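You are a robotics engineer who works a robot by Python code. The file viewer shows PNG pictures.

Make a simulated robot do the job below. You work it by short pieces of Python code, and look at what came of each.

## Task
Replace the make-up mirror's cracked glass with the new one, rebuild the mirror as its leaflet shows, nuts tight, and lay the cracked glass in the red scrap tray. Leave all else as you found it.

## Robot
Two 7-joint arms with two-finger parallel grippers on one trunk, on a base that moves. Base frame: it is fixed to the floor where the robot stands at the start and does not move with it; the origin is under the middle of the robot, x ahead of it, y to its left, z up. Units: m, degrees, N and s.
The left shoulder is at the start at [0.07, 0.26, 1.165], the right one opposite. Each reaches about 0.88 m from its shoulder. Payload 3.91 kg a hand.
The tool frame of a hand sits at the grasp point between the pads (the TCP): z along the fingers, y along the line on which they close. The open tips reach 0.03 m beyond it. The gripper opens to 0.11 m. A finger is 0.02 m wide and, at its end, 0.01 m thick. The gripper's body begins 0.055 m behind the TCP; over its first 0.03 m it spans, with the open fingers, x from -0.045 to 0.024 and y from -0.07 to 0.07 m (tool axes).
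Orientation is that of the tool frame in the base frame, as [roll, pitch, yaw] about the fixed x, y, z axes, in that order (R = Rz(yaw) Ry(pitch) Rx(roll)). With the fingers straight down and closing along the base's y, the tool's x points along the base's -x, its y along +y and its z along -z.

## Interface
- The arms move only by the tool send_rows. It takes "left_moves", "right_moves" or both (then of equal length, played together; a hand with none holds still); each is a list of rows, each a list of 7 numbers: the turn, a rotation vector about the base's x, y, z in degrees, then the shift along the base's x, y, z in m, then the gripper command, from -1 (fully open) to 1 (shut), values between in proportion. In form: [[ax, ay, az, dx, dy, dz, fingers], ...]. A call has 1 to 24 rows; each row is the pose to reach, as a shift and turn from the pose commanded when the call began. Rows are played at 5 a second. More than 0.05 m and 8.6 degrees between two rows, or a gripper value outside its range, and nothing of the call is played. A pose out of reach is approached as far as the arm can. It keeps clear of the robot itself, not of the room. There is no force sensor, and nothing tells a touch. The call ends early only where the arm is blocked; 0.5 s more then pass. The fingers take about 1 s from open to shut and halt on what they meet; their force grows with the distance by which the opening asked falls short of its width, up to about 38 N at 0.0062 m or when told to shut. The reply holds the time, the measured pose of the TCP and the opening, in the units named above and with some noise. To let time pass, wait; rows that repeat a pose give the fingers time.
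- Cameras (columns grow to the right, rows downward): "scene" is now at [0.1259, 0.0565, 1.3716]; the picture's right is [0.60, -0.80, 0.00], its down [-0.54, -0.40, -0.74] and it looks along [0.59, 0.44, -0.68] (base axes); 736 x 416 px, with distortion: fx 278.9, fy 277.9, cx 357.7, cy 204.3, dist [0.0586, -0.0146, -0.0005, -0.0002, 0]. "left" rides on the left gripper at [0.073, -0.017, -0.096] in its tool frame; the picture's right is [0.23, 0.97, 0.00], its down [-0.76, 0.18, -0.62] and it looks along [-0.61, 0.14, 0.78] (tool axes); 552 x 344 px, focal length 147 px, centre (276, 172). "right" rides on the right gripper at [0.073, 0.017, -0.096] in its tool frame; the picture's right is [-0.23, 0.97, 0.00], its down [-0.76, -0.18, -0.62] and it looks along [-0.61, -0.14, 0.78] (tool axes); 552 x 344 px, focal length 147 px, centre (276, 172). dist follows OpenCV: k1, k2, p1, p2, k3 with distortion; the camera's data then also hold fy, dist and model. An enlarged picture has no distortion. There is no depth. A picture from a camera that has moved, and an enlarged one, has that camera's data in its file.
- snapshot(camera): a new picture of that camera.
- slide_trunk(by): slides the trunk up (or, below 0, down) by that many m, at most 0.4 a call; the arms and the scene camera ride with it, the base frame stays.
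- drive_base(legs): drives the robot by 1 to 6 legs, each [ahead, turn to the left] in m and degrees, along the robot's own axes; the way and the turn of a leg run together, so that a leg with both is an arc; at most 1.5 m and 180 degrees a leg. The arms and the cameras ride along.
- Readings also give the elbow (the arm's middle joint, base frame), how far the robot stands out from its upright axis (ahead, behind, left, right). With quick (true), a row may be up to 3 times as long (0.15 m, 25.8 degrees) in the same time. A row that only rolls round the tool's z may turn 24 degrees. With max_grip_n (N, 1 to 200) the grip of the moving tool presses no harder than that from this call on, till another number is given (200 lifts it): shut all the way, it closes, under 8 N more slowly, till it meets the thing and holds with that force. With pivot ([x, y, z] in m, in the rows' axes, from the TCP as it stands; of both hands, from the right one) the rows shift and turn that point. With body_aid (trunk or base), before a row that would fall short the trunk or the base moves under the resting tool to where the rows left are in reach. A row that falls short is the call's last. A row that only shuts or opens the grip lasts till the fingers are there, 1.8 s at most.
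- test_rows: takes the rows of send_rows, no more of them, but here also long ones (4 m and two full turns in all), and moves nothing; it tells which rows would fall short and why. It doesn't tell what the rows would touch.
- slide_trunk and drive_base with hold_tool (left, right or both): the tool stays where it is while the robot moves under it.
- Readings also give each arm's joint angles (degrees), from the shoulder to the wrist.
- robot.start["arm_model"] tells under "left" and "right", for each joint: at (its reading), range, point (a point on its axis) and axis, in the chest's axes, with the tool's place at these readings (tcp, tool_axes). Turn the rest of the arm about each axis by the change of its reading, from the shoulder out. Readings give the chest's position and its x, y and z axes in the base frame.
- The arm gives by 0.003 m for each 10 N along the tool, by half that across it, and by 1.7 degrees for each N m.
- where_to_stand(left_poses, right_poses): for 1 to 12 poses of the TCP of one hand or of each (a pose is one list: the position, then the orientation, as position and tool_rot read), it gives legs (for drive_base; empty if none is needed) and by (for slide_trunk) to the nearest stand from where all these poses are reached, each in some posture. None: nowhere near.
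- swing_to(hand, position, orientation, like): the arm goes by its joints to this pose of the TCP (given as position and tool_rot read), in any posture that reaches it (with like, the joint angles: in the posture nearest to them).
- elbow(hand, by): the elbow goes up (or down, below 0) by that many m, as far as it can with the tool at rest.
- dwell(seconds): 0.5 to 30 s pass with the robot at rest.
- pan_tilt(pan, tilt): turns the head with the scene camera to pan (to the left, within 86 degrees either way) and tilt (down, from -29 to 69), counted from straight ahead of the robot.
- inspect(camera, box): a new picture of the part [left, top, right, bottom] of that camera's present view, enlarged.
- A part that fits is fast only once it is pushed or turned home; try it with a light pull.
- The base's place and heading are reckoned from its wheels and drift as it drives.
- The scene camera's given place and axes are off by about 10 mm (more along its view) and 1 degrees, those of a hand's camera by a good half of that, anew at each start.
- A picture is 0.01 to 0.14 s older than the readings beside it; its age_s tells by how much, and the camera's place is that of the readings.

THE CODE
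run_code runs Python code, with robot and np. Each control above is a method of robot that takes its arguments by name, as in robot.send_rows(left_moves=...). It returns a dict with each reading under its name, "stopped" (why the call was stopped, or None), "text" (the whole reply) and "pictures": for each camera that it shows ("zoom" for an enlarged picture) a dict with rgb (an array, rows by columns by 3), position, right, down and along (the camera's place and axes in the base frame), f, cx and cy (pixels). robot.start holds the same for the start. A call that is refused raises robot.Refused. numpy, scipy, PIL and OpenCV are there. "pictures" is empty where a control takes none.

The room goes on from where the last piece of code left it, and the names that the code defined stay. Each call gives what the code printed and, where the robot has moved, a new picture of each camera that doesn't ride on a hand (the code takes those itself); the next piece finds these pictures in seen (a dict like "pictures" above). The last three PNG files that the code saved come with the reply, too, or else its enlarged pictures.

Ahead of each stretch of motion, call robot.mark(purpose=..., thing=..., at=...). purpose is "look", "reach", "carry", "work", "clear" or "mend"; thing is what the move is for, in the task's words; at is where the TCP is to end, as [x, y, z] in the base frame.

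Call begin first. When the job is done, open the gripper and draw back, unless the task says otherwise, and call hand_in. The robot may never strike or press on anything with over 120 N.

Request:
begin()

```text
The code runs in /workdir/runs/start0.
time_s: 0.0
left_position: [0.3636, 0.4267, 0.9858]
left_tool_rot: [-180.0, 0.1, -179.9]
left_gripper_width: 0.1103
left_joint angles: [-26.9, 124.6, 20.5, 133.0, -61.1, 14.8, 151.2]
left_elbow: [0.201, 0.5657, 1.3525]
right_position: [0.4558, 0.0189, 1.0614]
right_tool_rot: [-179.9, -0.1, -179.9]
right_gripper_width: 0.1099
right_joint angles: [119.7, -1.8, -98.5, 95.2, -77.6, 28.7, -172.1]
right_elbow: [0.4, -0.2181, 1.3491]
trunk travel left (down, up): [-0.675, 0.265]
robot x, y, heading: [0.0022, -0.0005, -0.1]
stands out: [0.502, 0.284, 0.649, 0.323]
chest position: [0.0004, 0.0007, 1.1649]
chest axes: [[1.0, 0.0, -0.0002], [0.0, 1.0, -0.0002], [0.0002, 0.0002, 1.0]]
head pan, tilt: [36.6, 42.6]
at 0 s; pictures: scene
```

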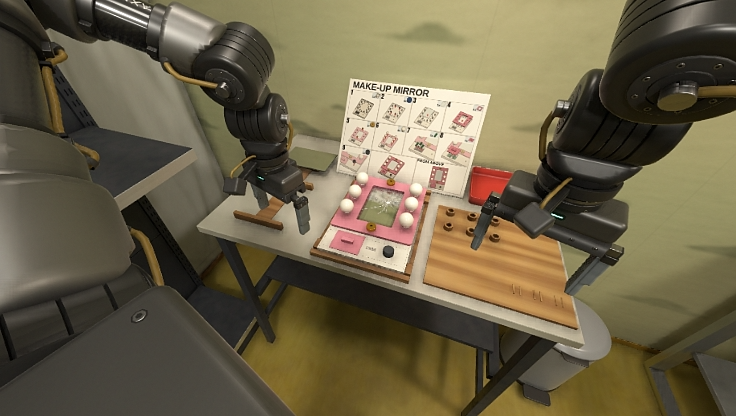

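```python
from PIL import Image
import os
def save(p, name, scale=1):
    im=Image.fromarray(np.asarray(p['rgb']).astype(np.uint8))
    if scale!=1: im=im.resize((int(im.width*scale),int(im.height*scale)),Image.LANCZOS)
    im.save(name)
print({k:(v if k not in('pictures','arm_model','text') else '...') for k,v in robot.start.items()})
print(robot.start['arm_model'])
p=robot.start['pictures']['scene']
print({k:v for k,v in p.items() if k!='rgb'})
r=robot.inspect(camera='scene',box=[330,70,500,205]); z=r['pictures']['zoom']; print(z['rgb'].shape,{k:v for k,v in z.items() if k!='rgb'}); save(z,'leaf.png')
r=robot.inspect(camera='scene',box=[295,160,455,290]); z=r['pictures']['zoom']; save(z,'mir.png')
r=robot.inspect(camera='scene',box=[195,120,365,250]); z=r['pictures']['zoom']; save(z,'left.png')
```

```text
{'stopped': None, 'text': '...', 'time_s': 0.0, 'left_position': [0.3636, 0.4267, 0.9858], 'left_tool_rot': [-180.0, 0.1, -179.9], 'left_gripper_width': 0.1103, 'left_joint angles': [-26.9, 124.6, 20.5, 133.0, -61.1, 14.8, 151.2], 'left_elbow': [0.201, 0.5657, 1.3525], 'right_position': [0.4558, 0.0189, 1.0614], 'right_tool_rot': [-179.9, -0.1, -179.9], 'right_gripper_width': 0.1099, 'right_joint angles': [119.7, -1.8, -98.5, 95.2, -77.6, 28.7, -172.1], 'right_elbow': [0.4, -0.2181, 1.3491], 'trunk travel left (down, up)': [-0.675, 0.265], 'robot x, y, heading': [0.0022, -0.0005, -0.1], 'stands out': [0.502, 0.284, 0.649, 0.323], 'chest position': [0.0004, 0.0007, 1.1649], 'chest axes': [[1.0, 0.0, -0.0002], [0.0, 1.0, -0.0002], [0.0002, 0.0002, 1.0]], 'head pan, tilt': [36.6, 42.6], 'pictures': '...', 'arm_model': '...'}
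{'left': {'at': [-26.92, 124.59, 20.48, 133.02, -61.08, 14.81, 151.19], 'range': [[-66.0, 170.0], [-23.0, 147.0], [-147.0, 147.0], [2.0, 144.0], [-84.0, 84.0], [-115.0, 115.0], [-172.0, 172.0]], 'point': [[0.0698, 0.1875, 0.0001], [0.0698, 0.2599, 0.0001], [0.099, 0.3533, 0.0576], [0.197, 0.5652, 0.1866], [0.3464, 0.4157, 0.086], [0.3638, 0.4253, 0.011], [0.3638, 0.4253, -0.044]], 'axis': [[0.0, -1.0, -0.0002], [0.8917, 0.0001, -0.4526], [-0.2569, -0.8231, -0.5064], [-0.0371, 0.532, -0.8459], [-0.8467, -0.4664, -0.2562], [-0.4826, 0.8758, 0.0003], [-0.0004, -0.0005, 1.0]], 'slides': [False, False, False, False, False, False, False], 'tcp': [0.3639, 0.4254, -0.179], 'tool_axes': [[-1.0, -0.0008, -0.0004], [-0.0008, 1.0, 0.0005], [0.0004, 0.0005, -1.0]]}, 'right': {'at': [119.73, -1.83, -98.54, 95.17, -77.57, 28.72, -172.08], 'range': [[-66.0, 170.0], [-23.0, 147.0], [-147.0, 147.0], [2.0, 144.0], [-84.0, 84.0], [-115.0, 115.0], [-172.0, 172.0]], 'point': [[0.0698, -0.1881, 0.0], [0.0698, -0.2604, 0.0], [0.1683, -0.2568, 0.0563], [0.3997, -0.2177, 0.1831], [0.4191, 0.0138, 0.1543], [0.456, 0.019, 0.0863], [0.4561, 0.019, 0.0313]], 'axis': [[0.0, -1.0, -0.0002], [0.496, 0.0002, -0.8683], [0.8679, 0.0319, 0.4957], [-0.4946, 0.1483, 0.8564], [0.8685, 0.1208, 0.4807], [-0.1379, 0.9904, 0.0002], [0.0002, 0.0002, -1.0]], 'slides': [False, False, False, False, False, False, False], 'tcp': [0.4561, 0.019, -0.1037], 'tool_axes': [[-1.0, -0.0001, -0.0002], [-0.0001, 1.0, 0.0002], [0.0002, 0.0002, -1.0]]}}
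{'position': array([0.1259, 0.0565, 1.3716]), 'right': array([ 5.959e-01, -8.031e-01,  1.000e-04]), 'down': array([-0.5439, -0.4036, -0.7357]), 'along': array([ 0.5909,  0.4384, -0.6773]), 'f': 278.9, 'cx': 357.7, 'cy': 204.3, 'fy': 277.9, 'dist': array([ 0.0586, -0.0146, -0.0005, -0.0002,  0.    ]), 'model': 'radial', 'age_s': 0.025}
(416, 736, 3) {'position': array([0.1259, 0.0565, 1.3716]), 'right': array([ 5.959e-01, -8.031e-01,  1.000e-04]), 'down': array([-0.5439, -0.4036, -0.7357]), 'along': array([ 0.5909,  0.4384, -0.6773]), 'f': 868.2, 'cx': 192.5, 'cy': 413.7, 'age_s': 0.025}
at 0 s; pictures: leaf.png, mir.png, left.png
```

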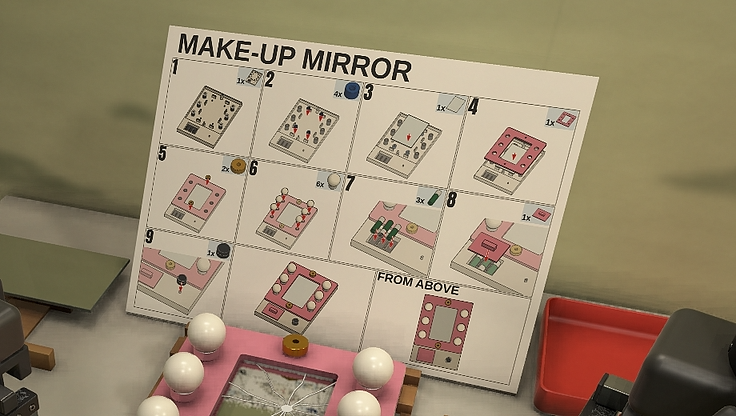

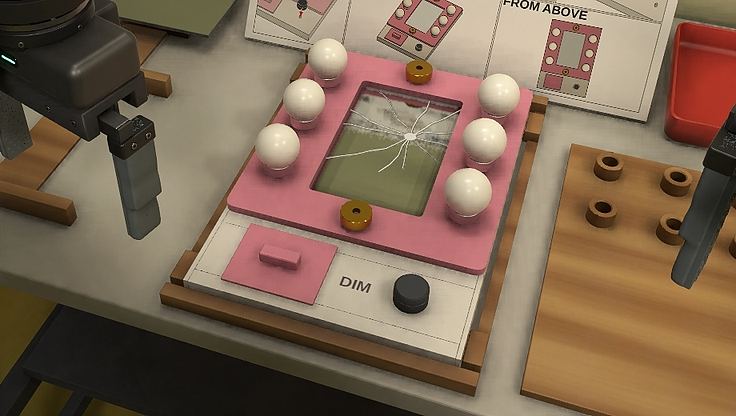

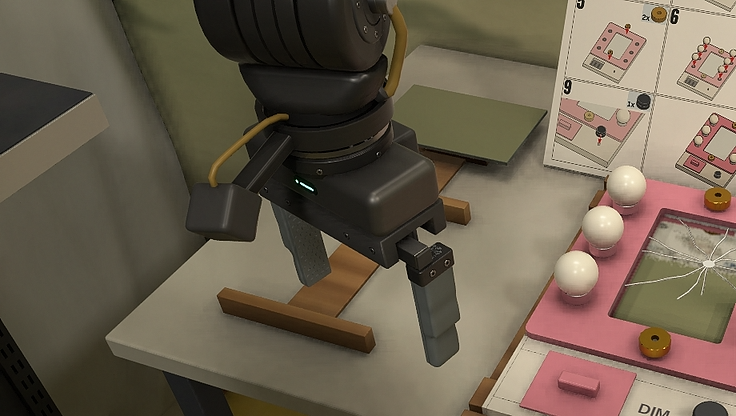

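```python
def zoom(box,name,cam='scene',scale=1):
    r=robot.inspect(camera=cam,box=box); z=r['pictures']['zoom']; save(z,name,scale); return z
zoom([342,88,422,133],'a.png',scale=1.6)
zoom([410,95,490,140],'b.png',scale=1.6)
zoom([336,118,416,163],'c.png',scale=1.6)
```

```text
at 0 s; pictures: a.png, b.png, c.png
```

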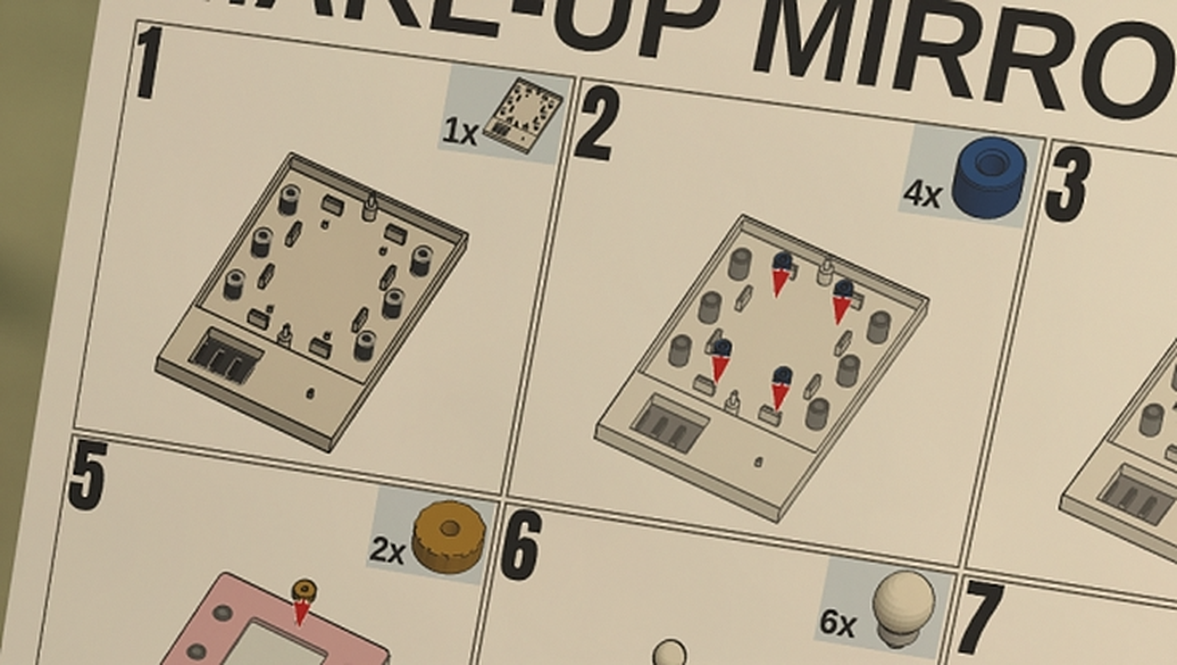

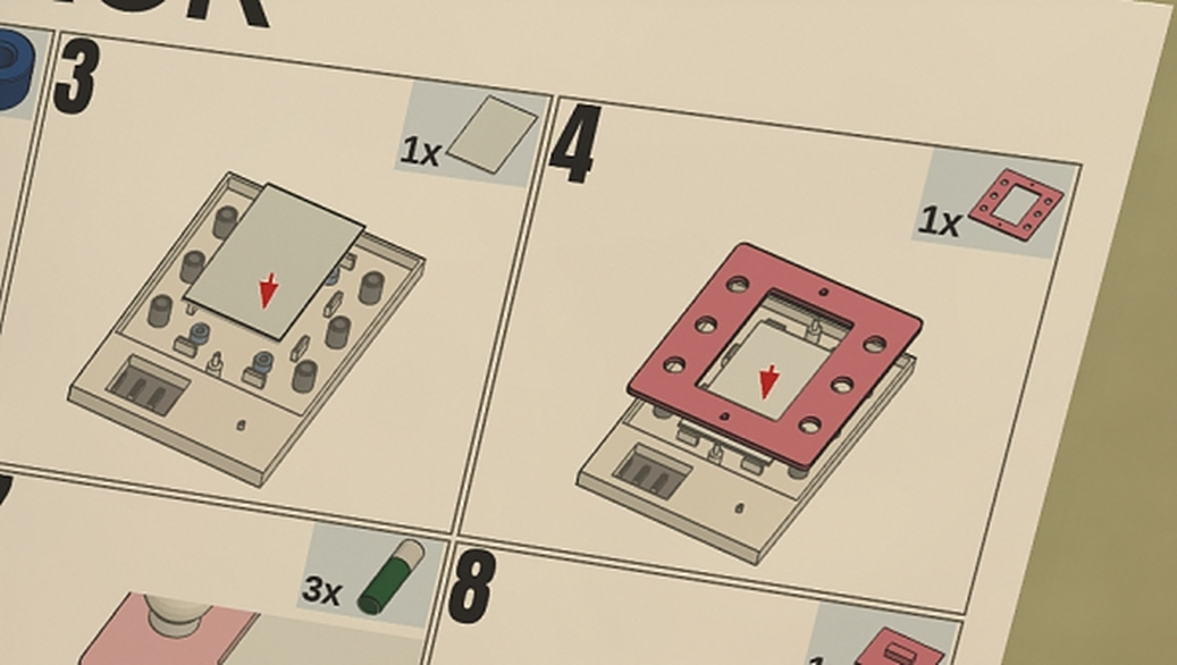

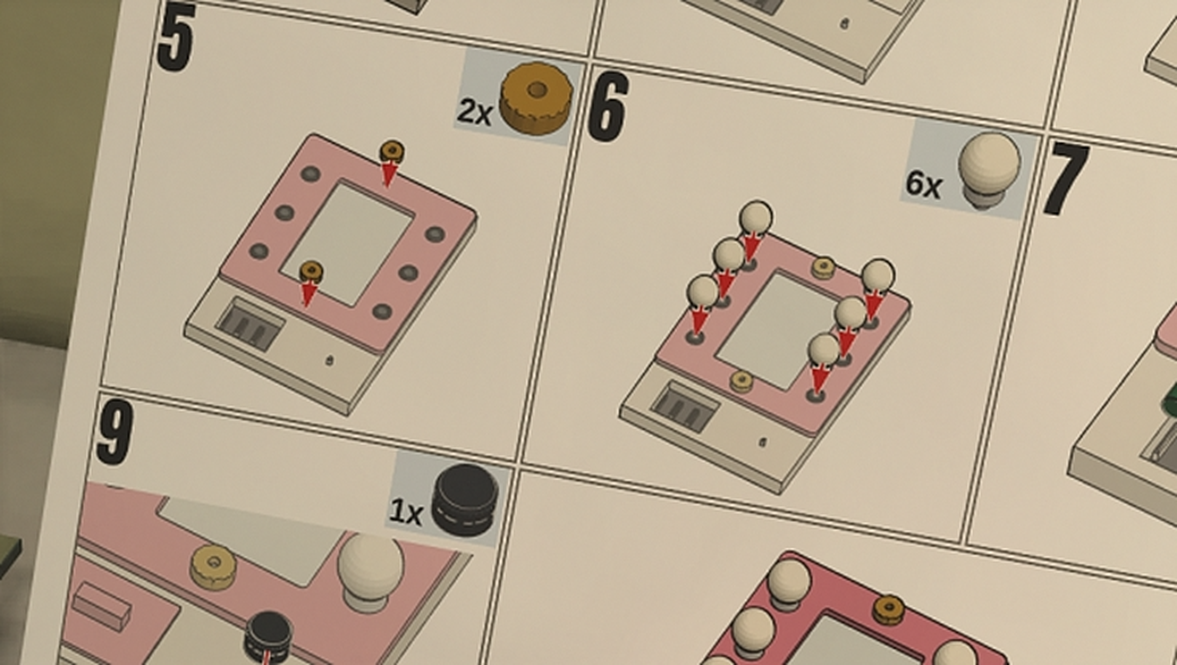

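```python
zoom([400,125,485,173],'a.png',scale=1.6)
zoom([375,150,465,200],'b.png',scale=1.6)
zoom([410,150,630,340],'c.png',scale=1.6)
```

```text
at 0 s; pictures: a.png, b.png, c.png
```

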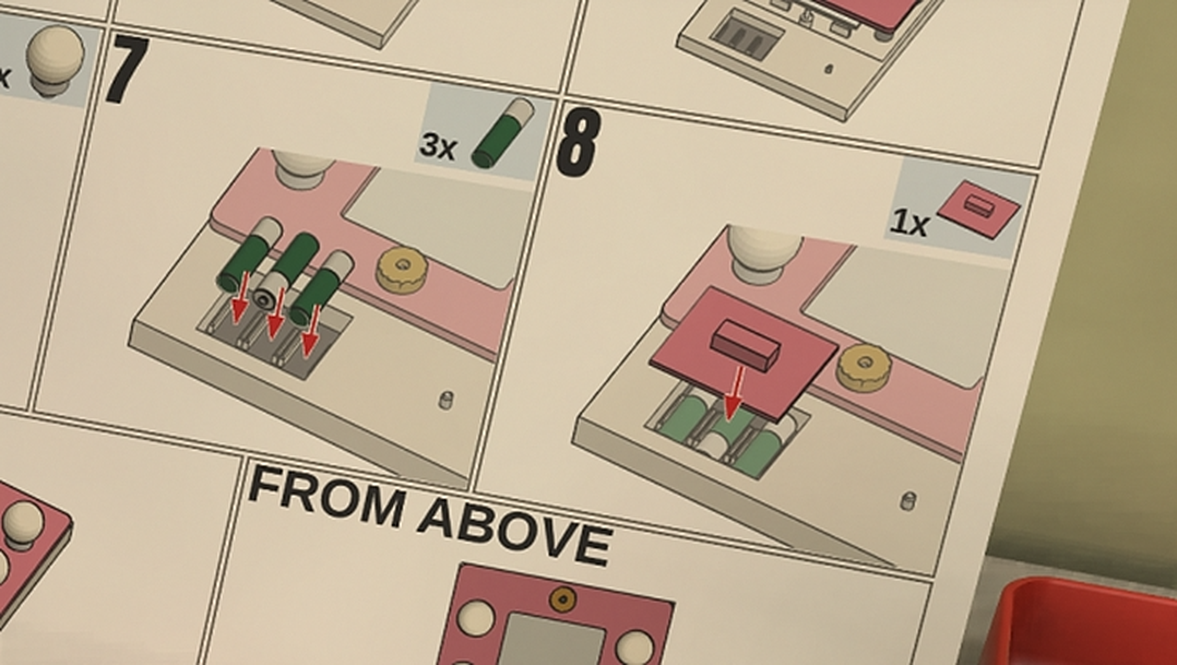

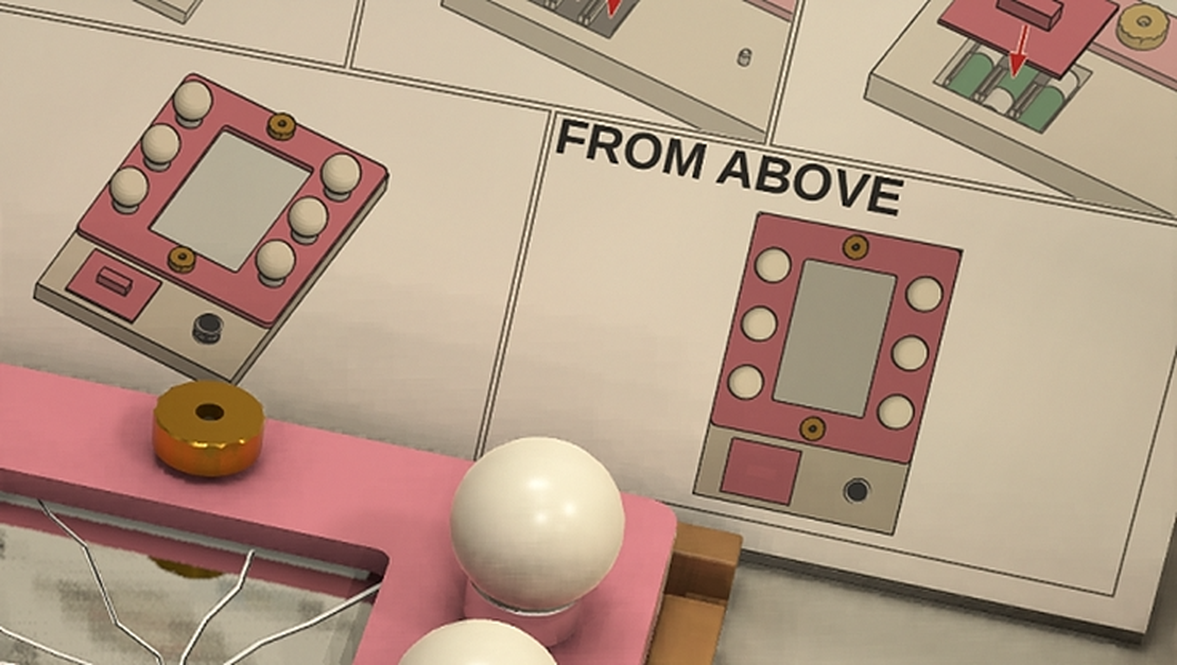

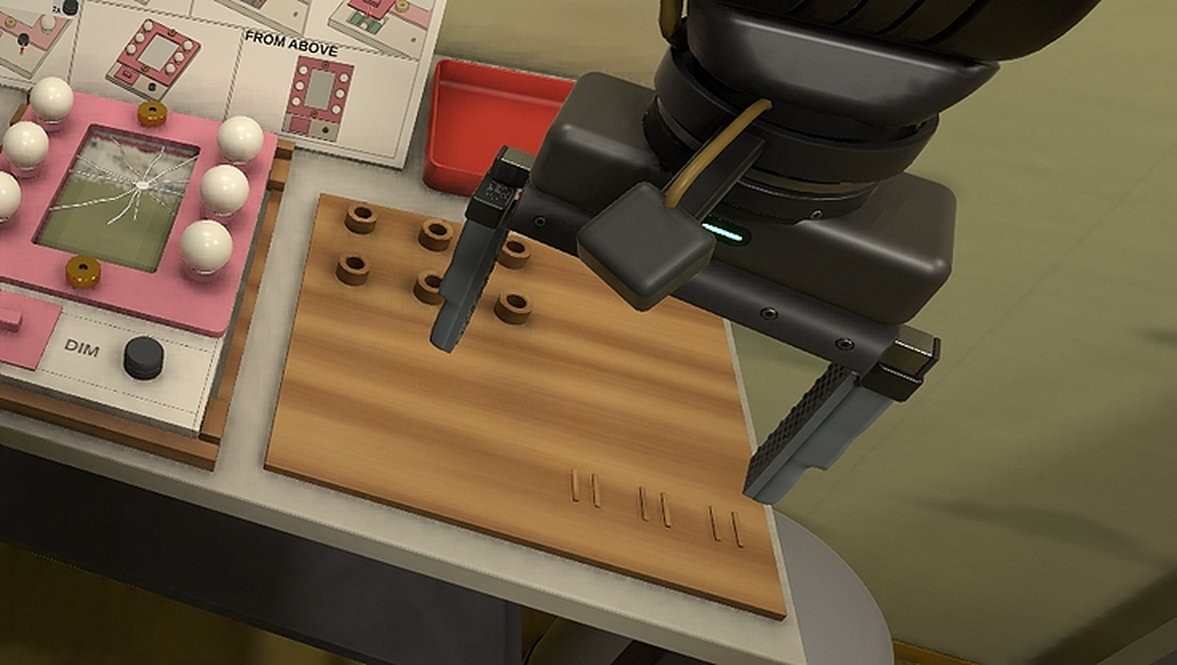

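```python
S0=robot.snapshot(camera='scene')['pictures']['scene']
L0=robot.snapshot(camera='left')['pictures']['left']
R0=robot.snapshot(camera='right')['pictures']['right']
for p in (L0,R0): print({k:v for k,v in p.items() if k!='rgb'})
save(S0,'a.png',2); save(L0,'b.png',2.5); save(R0,'c.png',2.5)
```

```text
{'position': array([0.2915, 0.4101, 1.0812]), 'right': array([-2.279e-01,  9.737e-01, -1.000e-04]), 'down': array([0.7608, 0.1782, 0.624 ]), 'along': array([ 0.6077,  0.1421, -0.7814]), 'f': 146.6, 'cx': 276.0, 'cy': 172.0, 'age_s': 0.027}
{'position': array([0.3837, 0.0368, 1.1575]), 'right': array([2.270e-01, 9.739e-01, 4.000e-04]), 'down': array([ 0.762 , -0.1778,  0.6227]), 'along': array([ 0.6066, -0.1411, -0.7825]), 'f': 146.6, 'cx': 276.0, 'cy': 172.0, 'age_s': 0.046}
at 0 s; pictures: a.png, b.png, c.png
```

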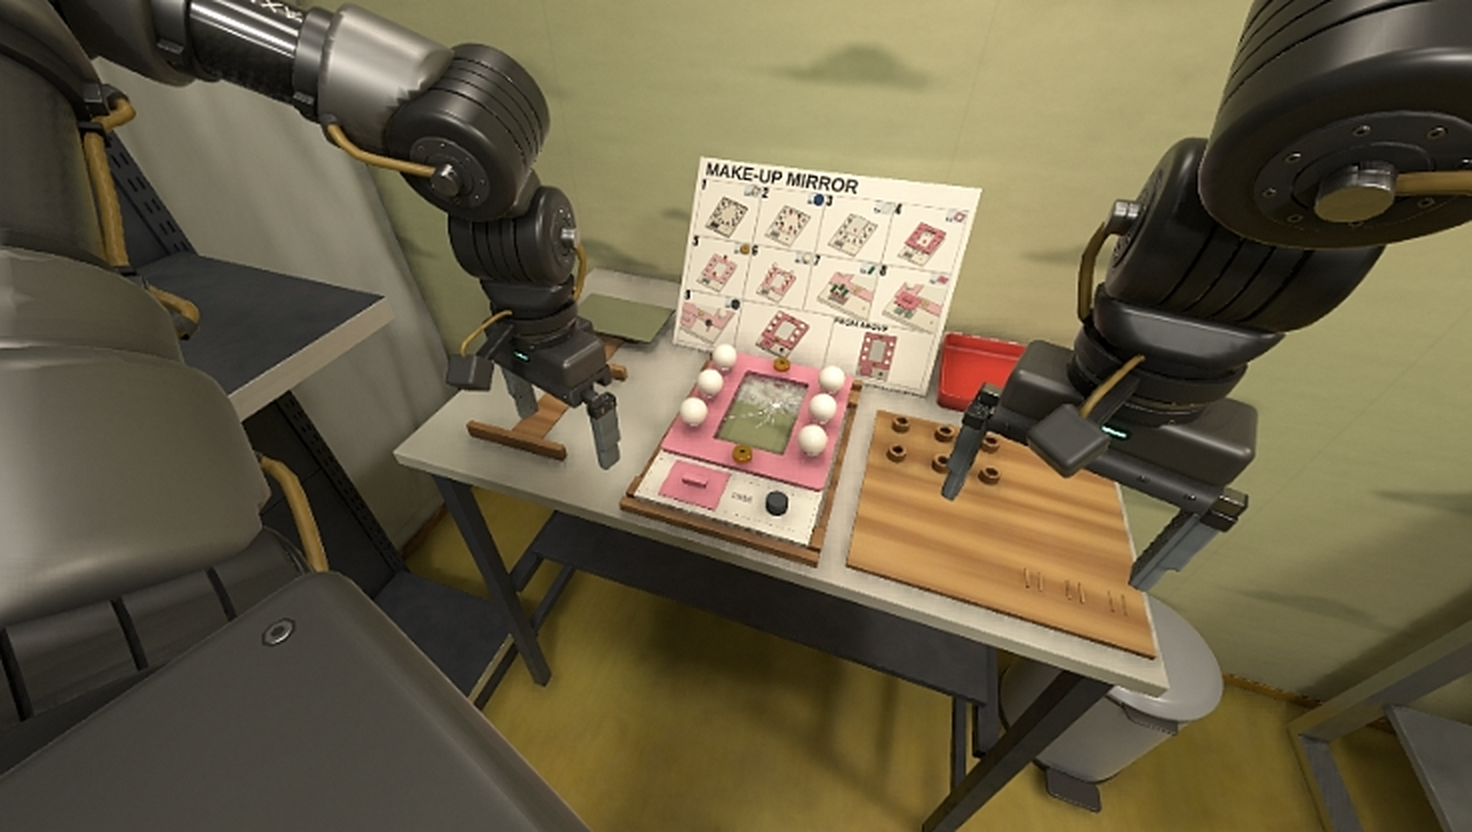

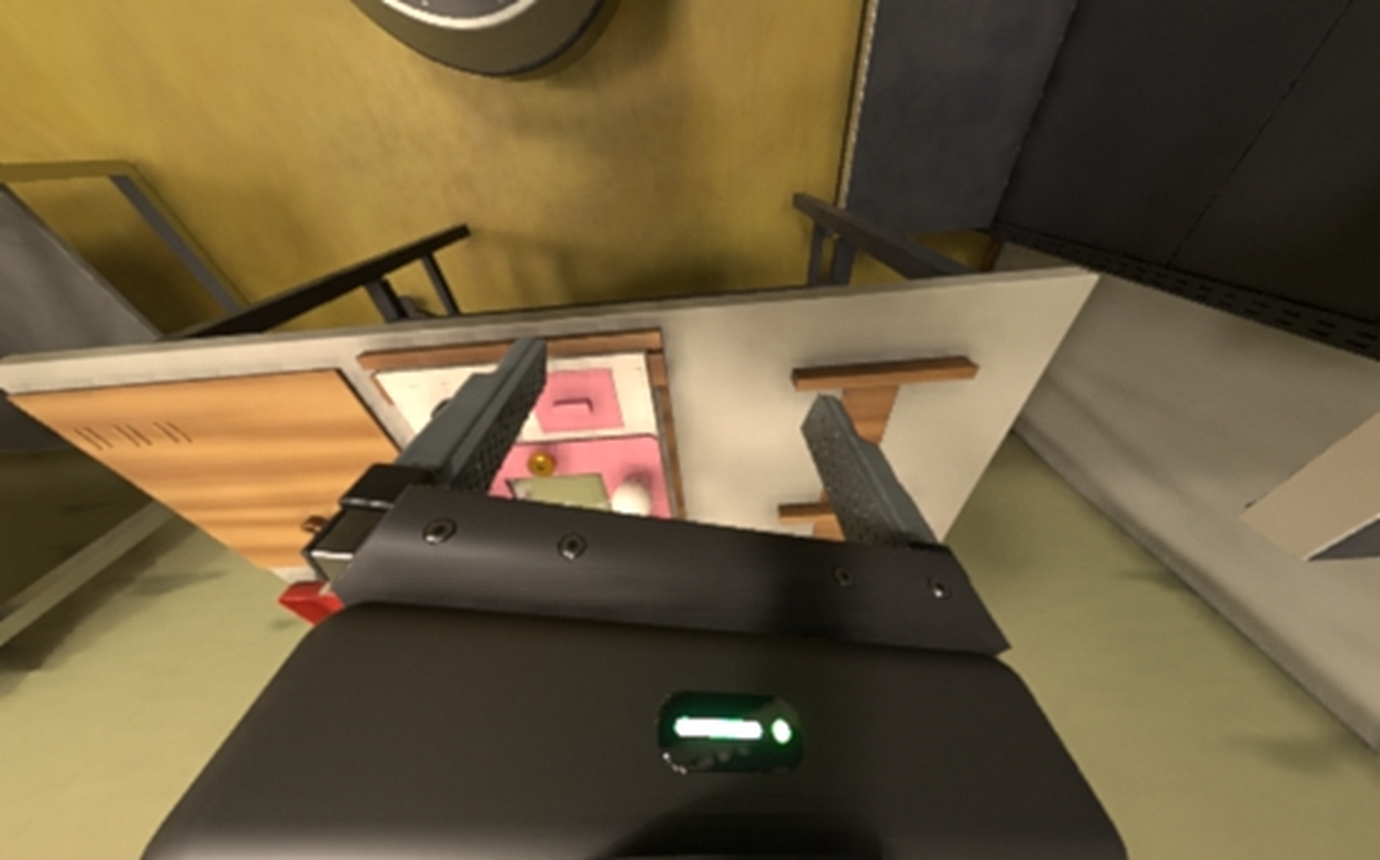

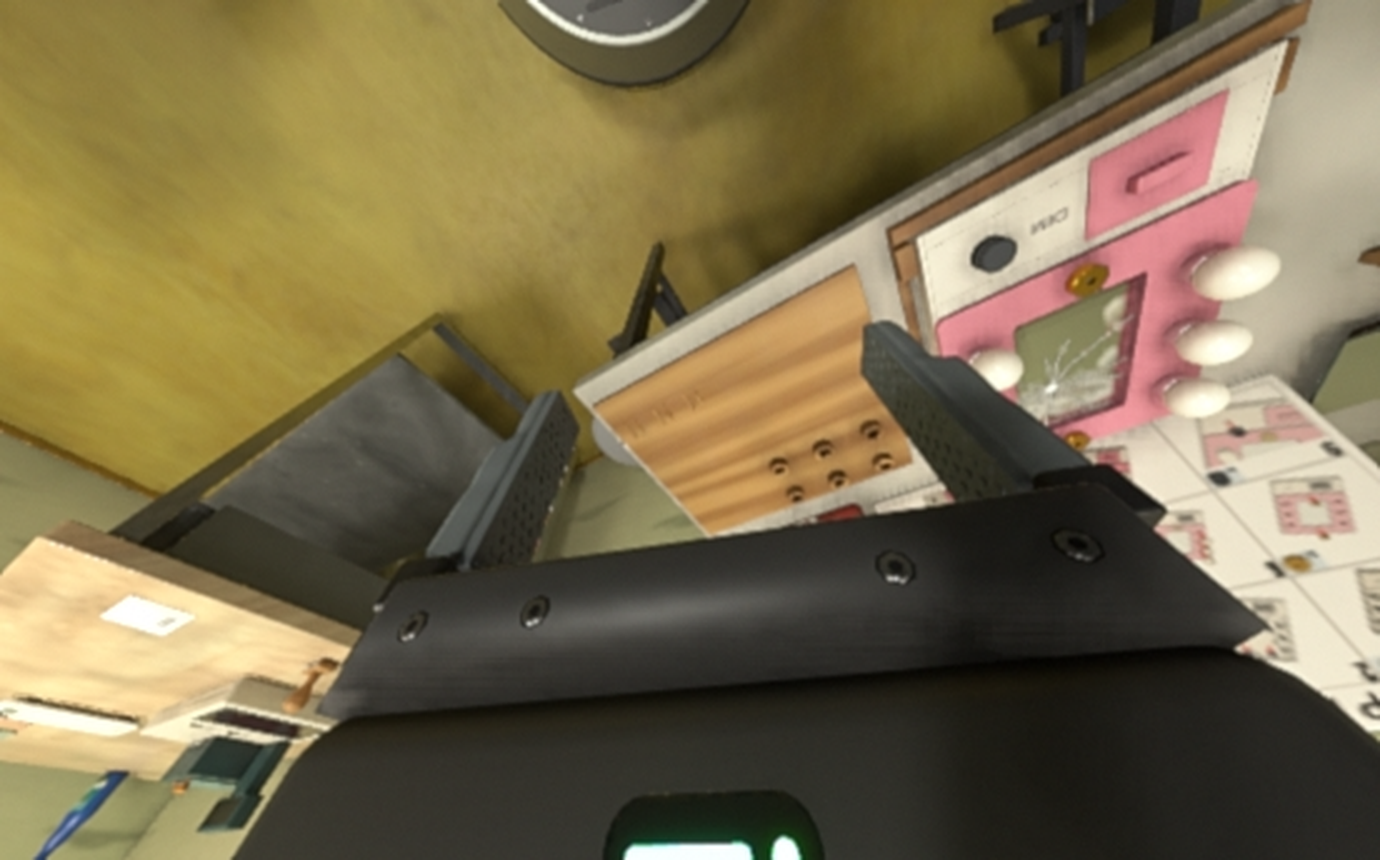

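```python
import cv2
from scipy.spatial.transform import Rotation as Rot
def ray(p,u,v):
    if 'dist' in p and p.get('dist') is not None and np.any(p['dist']):
        K=np.array([[p['f'],0,p['cx']],[0,p.get('fy',p['f']),p['cy']],[0,0,1]])
        x,y=cv2.undistortPoints(np.array([[[u,v]]],float),K,np.array(p['dist']))[0,0]
    else:
        x=(u-p['cx'])/p['f']; y=(v-p['cy'])/p.get('fy',p['f'])
    d=x*np.array(p['right'])+y*np.array(p['down'])+np.array(p['along'])
    return np.array(p['position'],float),d/np.linalg.norm(d)
def onz(p,u,v,z):
    o,d=ray(p,u,v); return o+d*(z-o[2])/d[2]
def proj(p,X):
    X=np.atleast_2d(X)-np.array(p['position'])
    c=np.stack([X@p['right'],X@p['down'],X@p['along']],1)
    x=c[:,0]/c[:,2]; y=c[:,1]/c[:,2]
    if 'dist' in p and p.get('dist') is not None:
        k1,k2,p1,p2,k3=p['dist']; r2=x*x+y*y; g=1+k1*r2+k2*r2**2+k3*r2**3
        x,y=x*g+2*p1*x*y+p2*(r2+2*x*x), y*g+p1*(r2+2*y*y)+2*p2*x*y
    return np.stack([p['f']*x+p['cx'],p.get('fy',p['f'])*y+p['cy']],1)
def tri(obs):
    A=np.zeros((3,3));b=np.zeros(3);rs=[]
    for p,u,v in obs:
        o,d=ray(p,u,v);M=np.eye(3)-np.outer(d,d);A+=M;b+=M@o;rs.append((o,M))
    X=np.linalg.solve(A,b)
    return X,[float(np.linalg.norm(M@(X-o))) for o,M in rs]
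np.set_printoptions(precision=4,suppress=True,linewidth=160)
ZR=zoom([340,0,552,200],'a.png',cam='right',scale=2)
ZL=zoom([130,100,410,240],'b.png',cam='left',scale=2)
ZS=zoom([300,165,440,290],'c.png',scale=2)
for p in (ZR,ZL,ZS): print(p['rgb'].shape,{k:v for k,v in p.items() if k!='rgb'})
```

```text
(344, 552, 3) {'position': array([0.3837, 0.0368, 1.1575]), 'right': array([0.227 , 0.9739, 0.0004]), 'down': array([ 0.762 , -0.1778,  0.6227]), 'along': array([ 0.6066, -0.1411, -0.7825]), 'f': 252.1, 'cx': 77.3, 'cy': 295.8, 'age_s': 0.046}
(344, 552, 3) {'position': array([0.2915, 0.4101, 1.0812]), 'right': array([-0.2279,  0.9737, -0.0001]), 'down': array([0.7608, 0.1782, 0.624 ]), 'along': array([ 0.6077,  0.1421, -0.7814]), 'f': 289.0, 'cx': 287.8, 'cy': 175.9, 'age_s': 0.027}
(416, 736, 3) {'position': array([0.1259, 0.0565, 1.3716]), 'right': array([ 0.5959, -0.8031,  0.0001]), 'down': array([-0.5439, -0.4036, -0.7357]), 'along': array([ 0.5909,  0.4384, -0.6773]), 'f': 928.3, 'cx': 327.3, 'cy': 131.1, 'age_s': 0.025}
at 0 s; pictures: a.png, b.png, c.png
```

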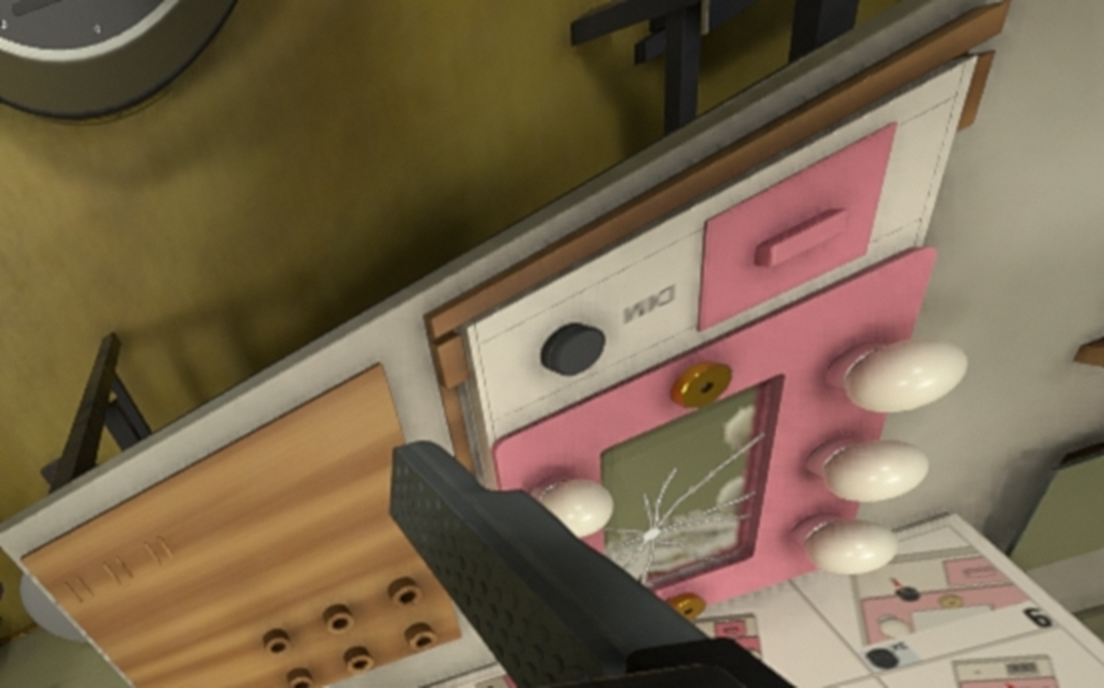

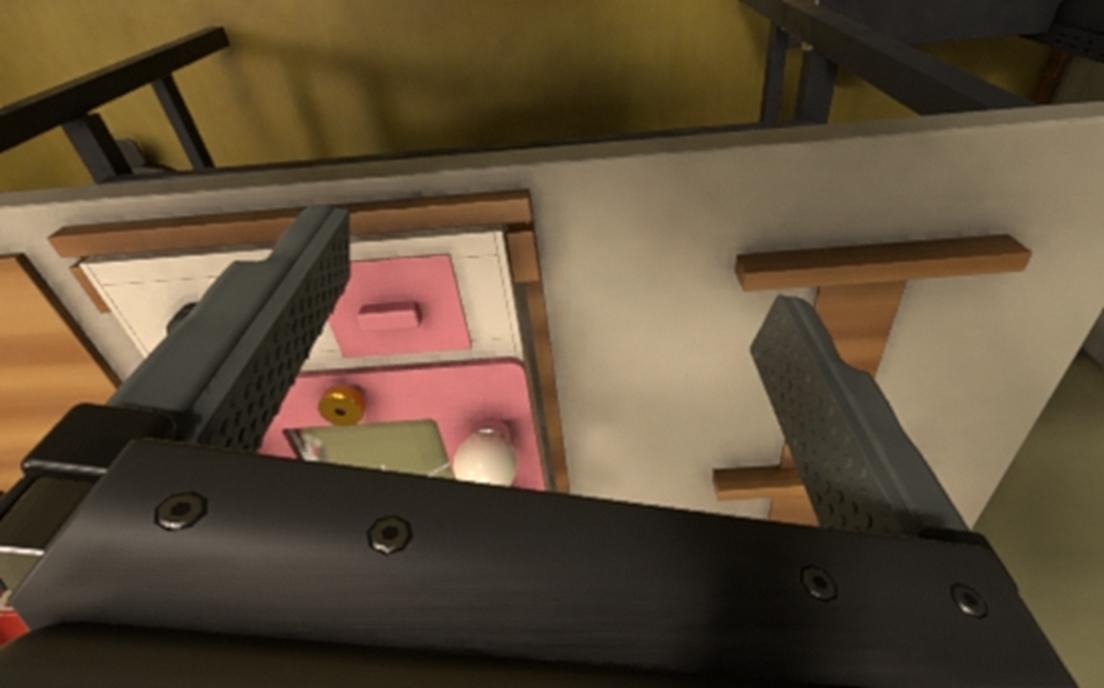

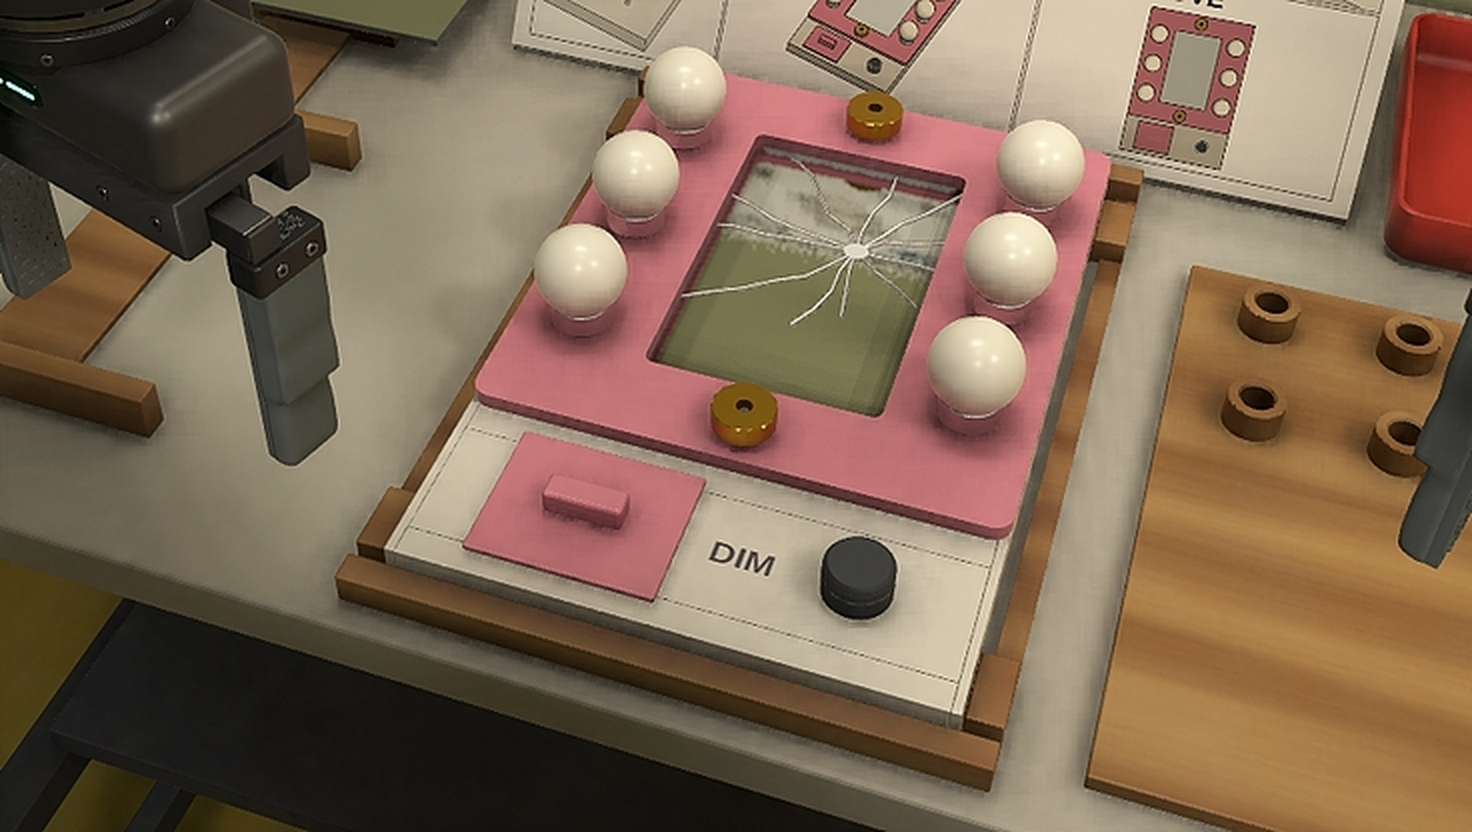

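```python
def T(*obs,s=2):
    X,e=tri([(p,u/s,v/s) for p,u,v in obs]); return X,np.round(np.array(e)*1000,1)
pts={
'nutN':[(ZS,744,405),(ZR,709,386),(ZL,340,411)],
'nutF':[(ZS,875,107),(ZR,688,607)],
'bL1':[(ZS,581,270),(ZR,906,376),(ZL,485,460)],
'bL2':[(ZS,636,174),(ZR,876,470)],
'bL3':[(ZS,685,88),(ZR,851,546)],
'bR1':[(ZS,977,367),(ZR,575,508)],
'cov_nl':[(ZS,464,546),(ZR,895,124),(ZL,450,255)],
'cov_fl':[(ZS,524,432),(ZR,866,254),(ZL,471,347)],
'cov_fr':[(ZS,705,480),(ZR,700,330),(ZL,342,356)],
'cov_nr':[(ZS,654,598),(ZR,707,221)],
'base_nl':[(ZS,386,548),(ZR,977,56),(ZL,503,231)],
'base_nr':[(ZS,963,714),(ZR,468,326),(ZL,80,263)],
'board_nl':[(ZS,1087,778),(ZR,382,364),(ZL,22,254)],
'h00':[(ZS,1256,398),(ZR,404,596)],
'h10':[(ZS,1272,302),(ZR,423,638)],
'h11':[(ZS,1413,334),(ZR,360,661)],
}
for k,o in pts.items(): print(k,*T(*o))
```

```text
nutN [0.5452 0.33   0.8458] [8.6 6.  3. ]
nutF [0.7024 0.3626 0.8737] [3.2 3.2]
bL1 [0.5526 0.4155 0.8628] [7.1 6.9 2.8]
bL2 [0.5996 0.4159 0.8805] [5. 5.]
bL3 [0.6562 0.4315 0.8828] [4.5 4.5]
bR1 [0.5813 0.246  0.8869] [6. 6.]
cov_nl [0.4385 0.38   0.8297] [8.2 5.1 3.6]
cov_fl [0.4941 0.3969 0.8313] [7.5 5.4 2.3]
cov_fr [0.517  0.3271 0.8299] [8.3 5.6 3.1]
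cov_nr [0.455  0.3016 0.8393] [6. 6.]
base_nl [0.4209 0.4032 0.828 ] [7.6 4.7 3.4]
base_nr [0.488  0.1976 0.8237] [9.2 6.3 4.7]
board_nl [0.5036 0.1546 0.8055] [9.7 7.  4.2]
h00 [0.6507 0.162  0.8636] [5.6 5.6]
h10 [0.6811 0.1724 0.8819] [3.9 3.9]
h11 [0.6684 0.1194 0.9059] [3.8 3.8]
at 0 s; pictures: none, as the robot has not moved
```

```python
def P2(p,u,v,z,s): return onz(p,u/s,v/s,z)
print('table corner NL',T((S0,394,453),) if False else tri([(S0,394/2,453/2),(L0,1102/2.5,273/2.5)]))
print('table corner NR',tri([(S0,1166/2,683/2),(R0,575/2.5,390/2.5),(L0,0/2.5,365/2.5)]))
print('board NR',tri([(S0,1157/2,653/2),(R0,592/2.5,406/2.5),(L0,8/2.5,393/2.5)]))
print('shelf corner',tri([(S0,385/2,296/2),(L0,1307/2.5,558/2.5)]))
print('shelf corner low',tri([(S0,394/2,318/2),(L0,1242/2.5,518/2.5)]))
print('left leg foot',P2(S0,543,685,0,2),P2(L0,797,198,0,2.5))
print('right leg foot',P2(L0,467,228,0,2.5),P2(R0,660,245,0,2.5))
for z in (0,0.1,0.2,0.3): print('base edge',z,P2(R0,630,85,z,2.5),P2(L0,510,78,z,2.5))
for z in (0.15,0.25,0.35): print('low shelf',z,P2(S0,532,553,z,2),P2(S0,985,703,z,2))
print('low side shelf',[P2(L0,u,v,0.1,2.5) for u,v in [(872,0),(840,200)]])
zt=0.79
for n,(u,v) in dict(NL=(394,453),NR=(1166,683),FL=(592,268),trayNL=(938,400),trayFL=(946,333),glassR=(677,312),glassN=(650,345),rack1=(468,425),rack2=(565,450),rack3=(625,370),leafL=(673,345),leafR=(925,398)).items():
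    X=P2(S0,u,v,zt,2); print(n,X,'uv',X[0]*0.951+X[1]*0.309,-X[0]*0.309+X[1]*0.951)
for (u,v) in [(648,358),(882,416),(965,180),(758,135),(475,385),(1010,530),(1110,155)]:
    X=P2(ZS,u,v,0.84,2); print(X,'uv',X[0]*0.951+X[1]*0.309,-X[0]*0.309+X[1]*0.951)
```

```text
table corner NL (array([0.2988, 0.7598, 0.7682]), [0.0023337354473865484, 0.0023337354473865614])
table corner NR (array([ 0.5836, -0.1555,  0.7853]), [0.005463007177304752, 0.004870109672292209, 0.004982793309685659])
board NR (array([ 0.5978, -0.1372,  0.8041]), [0.0068059479037050445, 0.006041581666456228, 0.004764818906669712])
shelf corner (array([0.4046, 0.8347, 0.9515]), [0.00028592373163402815, 0.0002859237316338996])
shelf corner low (array([0.4032, 0.8297, 0.92  ]), [0.0020052642749407504, 0.0020052642749407647])
left leg foot [0.3163 0.6979 0.    ] [0.3462 0.6983 0.    ]
right leg foot [ 0.6057 -0.117   0.    ] [ 0.5983 -0.1015  0.    ]
base edge 0 [ 0.2587 -0.0758  0.    ] [0.2828 0.0129 0.    ]
base edge 0.1 [ 0.2695 -0.0661  0.1   ] [0.2836 0.0496 0.1   ]
base edge 0.2 [ 0.2803 -0.0564  0.2   ] [0.2844 0.0863 0.2   ]
base edge 0.3 [ 0.2911 -0.0466  0.3   ] [0.2852 0.1231 0.3   ]
low shelf 0.15 [0.4879 0.8966 0.15  ] [ 0.8081 -0.1159  0.15  ]
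low shelf 0.25 [0.4582 0.8278 0.25  ] [ 0.7523 -0.1018  0.25  ]
low shelf 0.35 [0.4286 0.759  0.35  ] [ 0.6964 -0.0877  0.35  ]
low side shelf [array([0.0334, 0.6801, 0.1   ]), array([0.3224, 0.7688, 0.1   ])]
NL [0.2926 0.7378 0.79  ] uv 0.5062911774528811 0.6112397323463931
NR [ 0.5764 -0.158   0.79  ] uv 0.4993279204812752 -0.32836844644346286
FL [0.8305 0.9024 0.79  ] uv 1.0685938078979407 0.6015404577332246
trayNL [0.855  0.1672 0.79  ] uv 0.8648048608835024 -0.10516918172029374
trayFL [1.039  0.2215 0.79  ] uv 1.0565670861312029 -0.11041588656019669
glassR [0.8075 0.6527 0.79  ] uv 0.9696472418930693 0.3711986032986823
glassN [0.6977 0.6236 0.79  ] uv 0.8562038858391579 0.3774600315963049
rack1 [0.3868 0.7047 0.79  ] uv 0.585625250515539 0.5506212096752073
rack2 [0.4363 0.5524 0.79  ] uv 0.5855865814567247 0.3904857555708827
rack3 [0.6201 0.6102 0.79  ] uv 0.7782594247593574 0.3886735695550205
leafL [0.7218 0.5913 0.79  ] uv 0.8691405951270963 0.3392837259987853
leafR [0.8478 0.185  0.79  ] uv 0.8633669437254193 -0.08604943297850401
[0.5426 0.369  0.84  ] uv 0.6300613799957935 0.18321828649891161
[0.5715 0.2773 0.84  ] uv 0.6291945288142102 0.08709643401544911
[0.7151 0.322  0.84  ] uv 0.7795930899850554 0.08525304773601605
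[0.6867 0.4138 0.84  ] uv 0.7809322135754926 0.18130852625758695
[0.49   0.4149 0.84  ] uv 0.5942199079720212 0.24311349403585927
[0.551  0.2102 0.84  ] uv 0.5889821676448023 0.029594650276869056
[0.7694 0.2782 0.84  ] uv 0.8176991031272975 0.02679128957185642
at 0 s; pictures: none, as the robot has not moved
```

```python
robot.mark(purpose='look',thing='shelf beside the table',at=[0.3636,0.4267,0.9858])
r=robot.pan_tilt(pan=70,tilt=12)
print(r['text'])
S1=robot.snapshot(camera='scene')['pictures']['scene']
save(S1,'a.png',2)
```

```text
time_s: 1.4
left_position: [0.3636, 0.4268, 0.9858]
left_tool_rot: [-180.0, 0.1, -179.9]
left_gripper_width: 0.1103
left_joint angles: [-26.9, 124.6, 20.5, 133.0, -61.1, 14.8, 151.2]
left_elbow: [0.201, 0.5657, 1.3525]
right_position: [0.4558, 0.0189, 1.0614]
right_tool_rot: [-179.9, -0.1, -179.9]
right_gripper_width: 0.1099
right_joint angles: [119.7, -1.8, -98.5, 95.2, -77.6, 28.7, -172.1]
right_elbow: [0.4, -0.2181, 1.3491]
trunk travel left (down, up): [-0.675, 0.265]
robot x, y, heading: [0.0022, -0.0005, -0.1]
stands out: [0.502, 0.284, 0.649, 0.323]
chest position: [0.0004, 0.0007, 1.1649]
chest axes: [[1.0, 0.0, -0.0002], [0.0, 1.0, -0.0003], [0.0002, 0.0003, 1.0]]
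head pan, tilt: [70.0, 12.0]
at 1 s; pictures: scene, a.png
```

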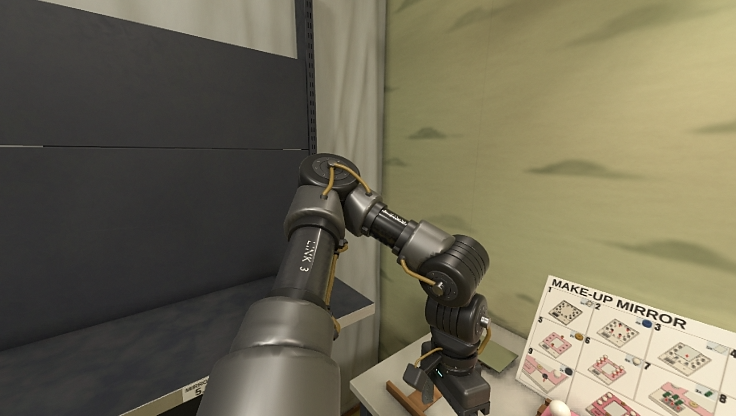

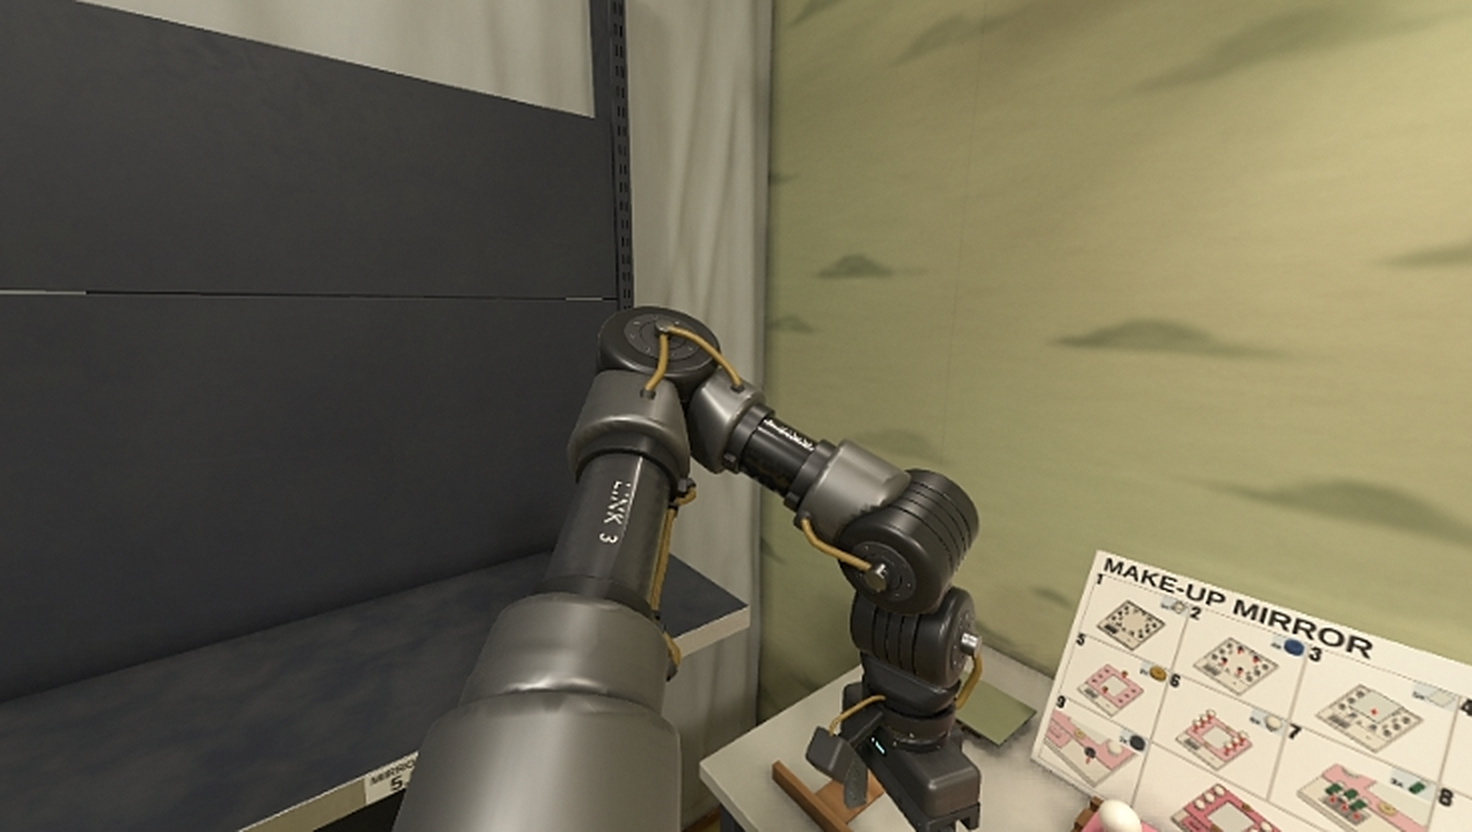

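```python
import time,pickle
ST={}
def upd(r):
    global ST
    ST={k:v for k,v in r.items() if k not in('pictures','text')}
    return r
upd(r)
def pose(h): return np.array(ST[h+'_position'],float), Rot.from_euler('xyz',ST[h+'_tool_rot'],degrees=True)
def brief():
    for h in('left','right'): print(h,ST[h+'_position'],ST[h+'_tool_rot'],'w',ST[h+'_gripper_width'],'q',ST[h+'_joint angles'])
    print('t',ST['time_s'],'stopped',ST.get('stopped'),'chest',ST['chest position'],'base',ST['robot x, y, heading'])
def sim(legs):
    x=y=th=0
    for d,a in legs:
        for i in range(200):
            th+=np.radians(a)/400; x+=d/200*np.cos(th); y+=d/200*np.sin(th); th+=np.radians(a)/400
    return x,y,np.degrees(th),x*0.951+y*0.309,-x*0.309+y*0.951
legs=[[0.03,46],[0.20,0],[0.03,-28]]
print(sim(legs))
robot.mark(purpose='reach',thing='make-up mirror',at=[0.43,0.61,1.06])
upd(robot.send_rows(left_moves=[[0,0,0,0,-0.08*s,0.075*s,-1] for s in (0.3,0.7,1.0)]))
upd(robot.drive_base(legs=legs)); brief()
r=upd(robot.pan_tilt(pan=0,tilt=52)); print(r['text'])
```

```text
(np.float64(0.19100016796092323), np.float64(0.17101747045193477), np.float64(17.999999999999417), np.float64(0.23448555810048582), np.float64(0.10361856249986469))
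left [0.4263, 0.6169, 1.0598] [-179.8, 0.0, -161.6] w 0.1103 q [-22.4, 136.5, 31.0, 137.2, -56.6, 27.2, 167.4]
right [0.6169, 0.336, 1.0609] [-179.9, 0.0, -161.5] w 0.1099 q [119.7, -1.8, -98.5, 95.2, -77.5, 28.7, -172.1]
t 7.6 stopped None chest [0.1909, 0.1738, 1.165] base [0.1886, 0.1721, 18.6]
time_s: 9.4
left_position: [0.4266, 0.6173, 1.0588]
left_tool_rot: [-179.9, 0.0, -161.6]
left_gripper_width: 0.1103
left_joint angles: [-22.4, 136.5, 31.0, 137.2, -56.5, 27.2, 167.5]
left_elbow: [0.2254, 0.7203, 1.42]
right_position: [0.6171, 0.335, 1.0604]
right_tool_rot: [-180.0, 0.0, -161.5]
right_gripper_width: 0.1099
right_joint angles: [119.7, -1.8, -98.6, 95.2, -77.6, 28.7, -172.1]
right_elbow: [0.6413, 0.0933, 1.3449]
trunk travel left (down, up): [-0.675, 0.265]
robot x, y, heading: [0.1886, 0.1721, 18.7]
stands out: [0.502, 0.284, 0.589, 0.323]
chest position: [0.1926, 0.1731, 1.165]
chest axes: [[0.9485, 0.3167, -0.0002], [-0.3167, 0.9485, -0.0001], [0.0001, 0.0002, 1.0]]
head pan, tilt: [0.0, 52.0]
at 9 s; pictures: scene
```

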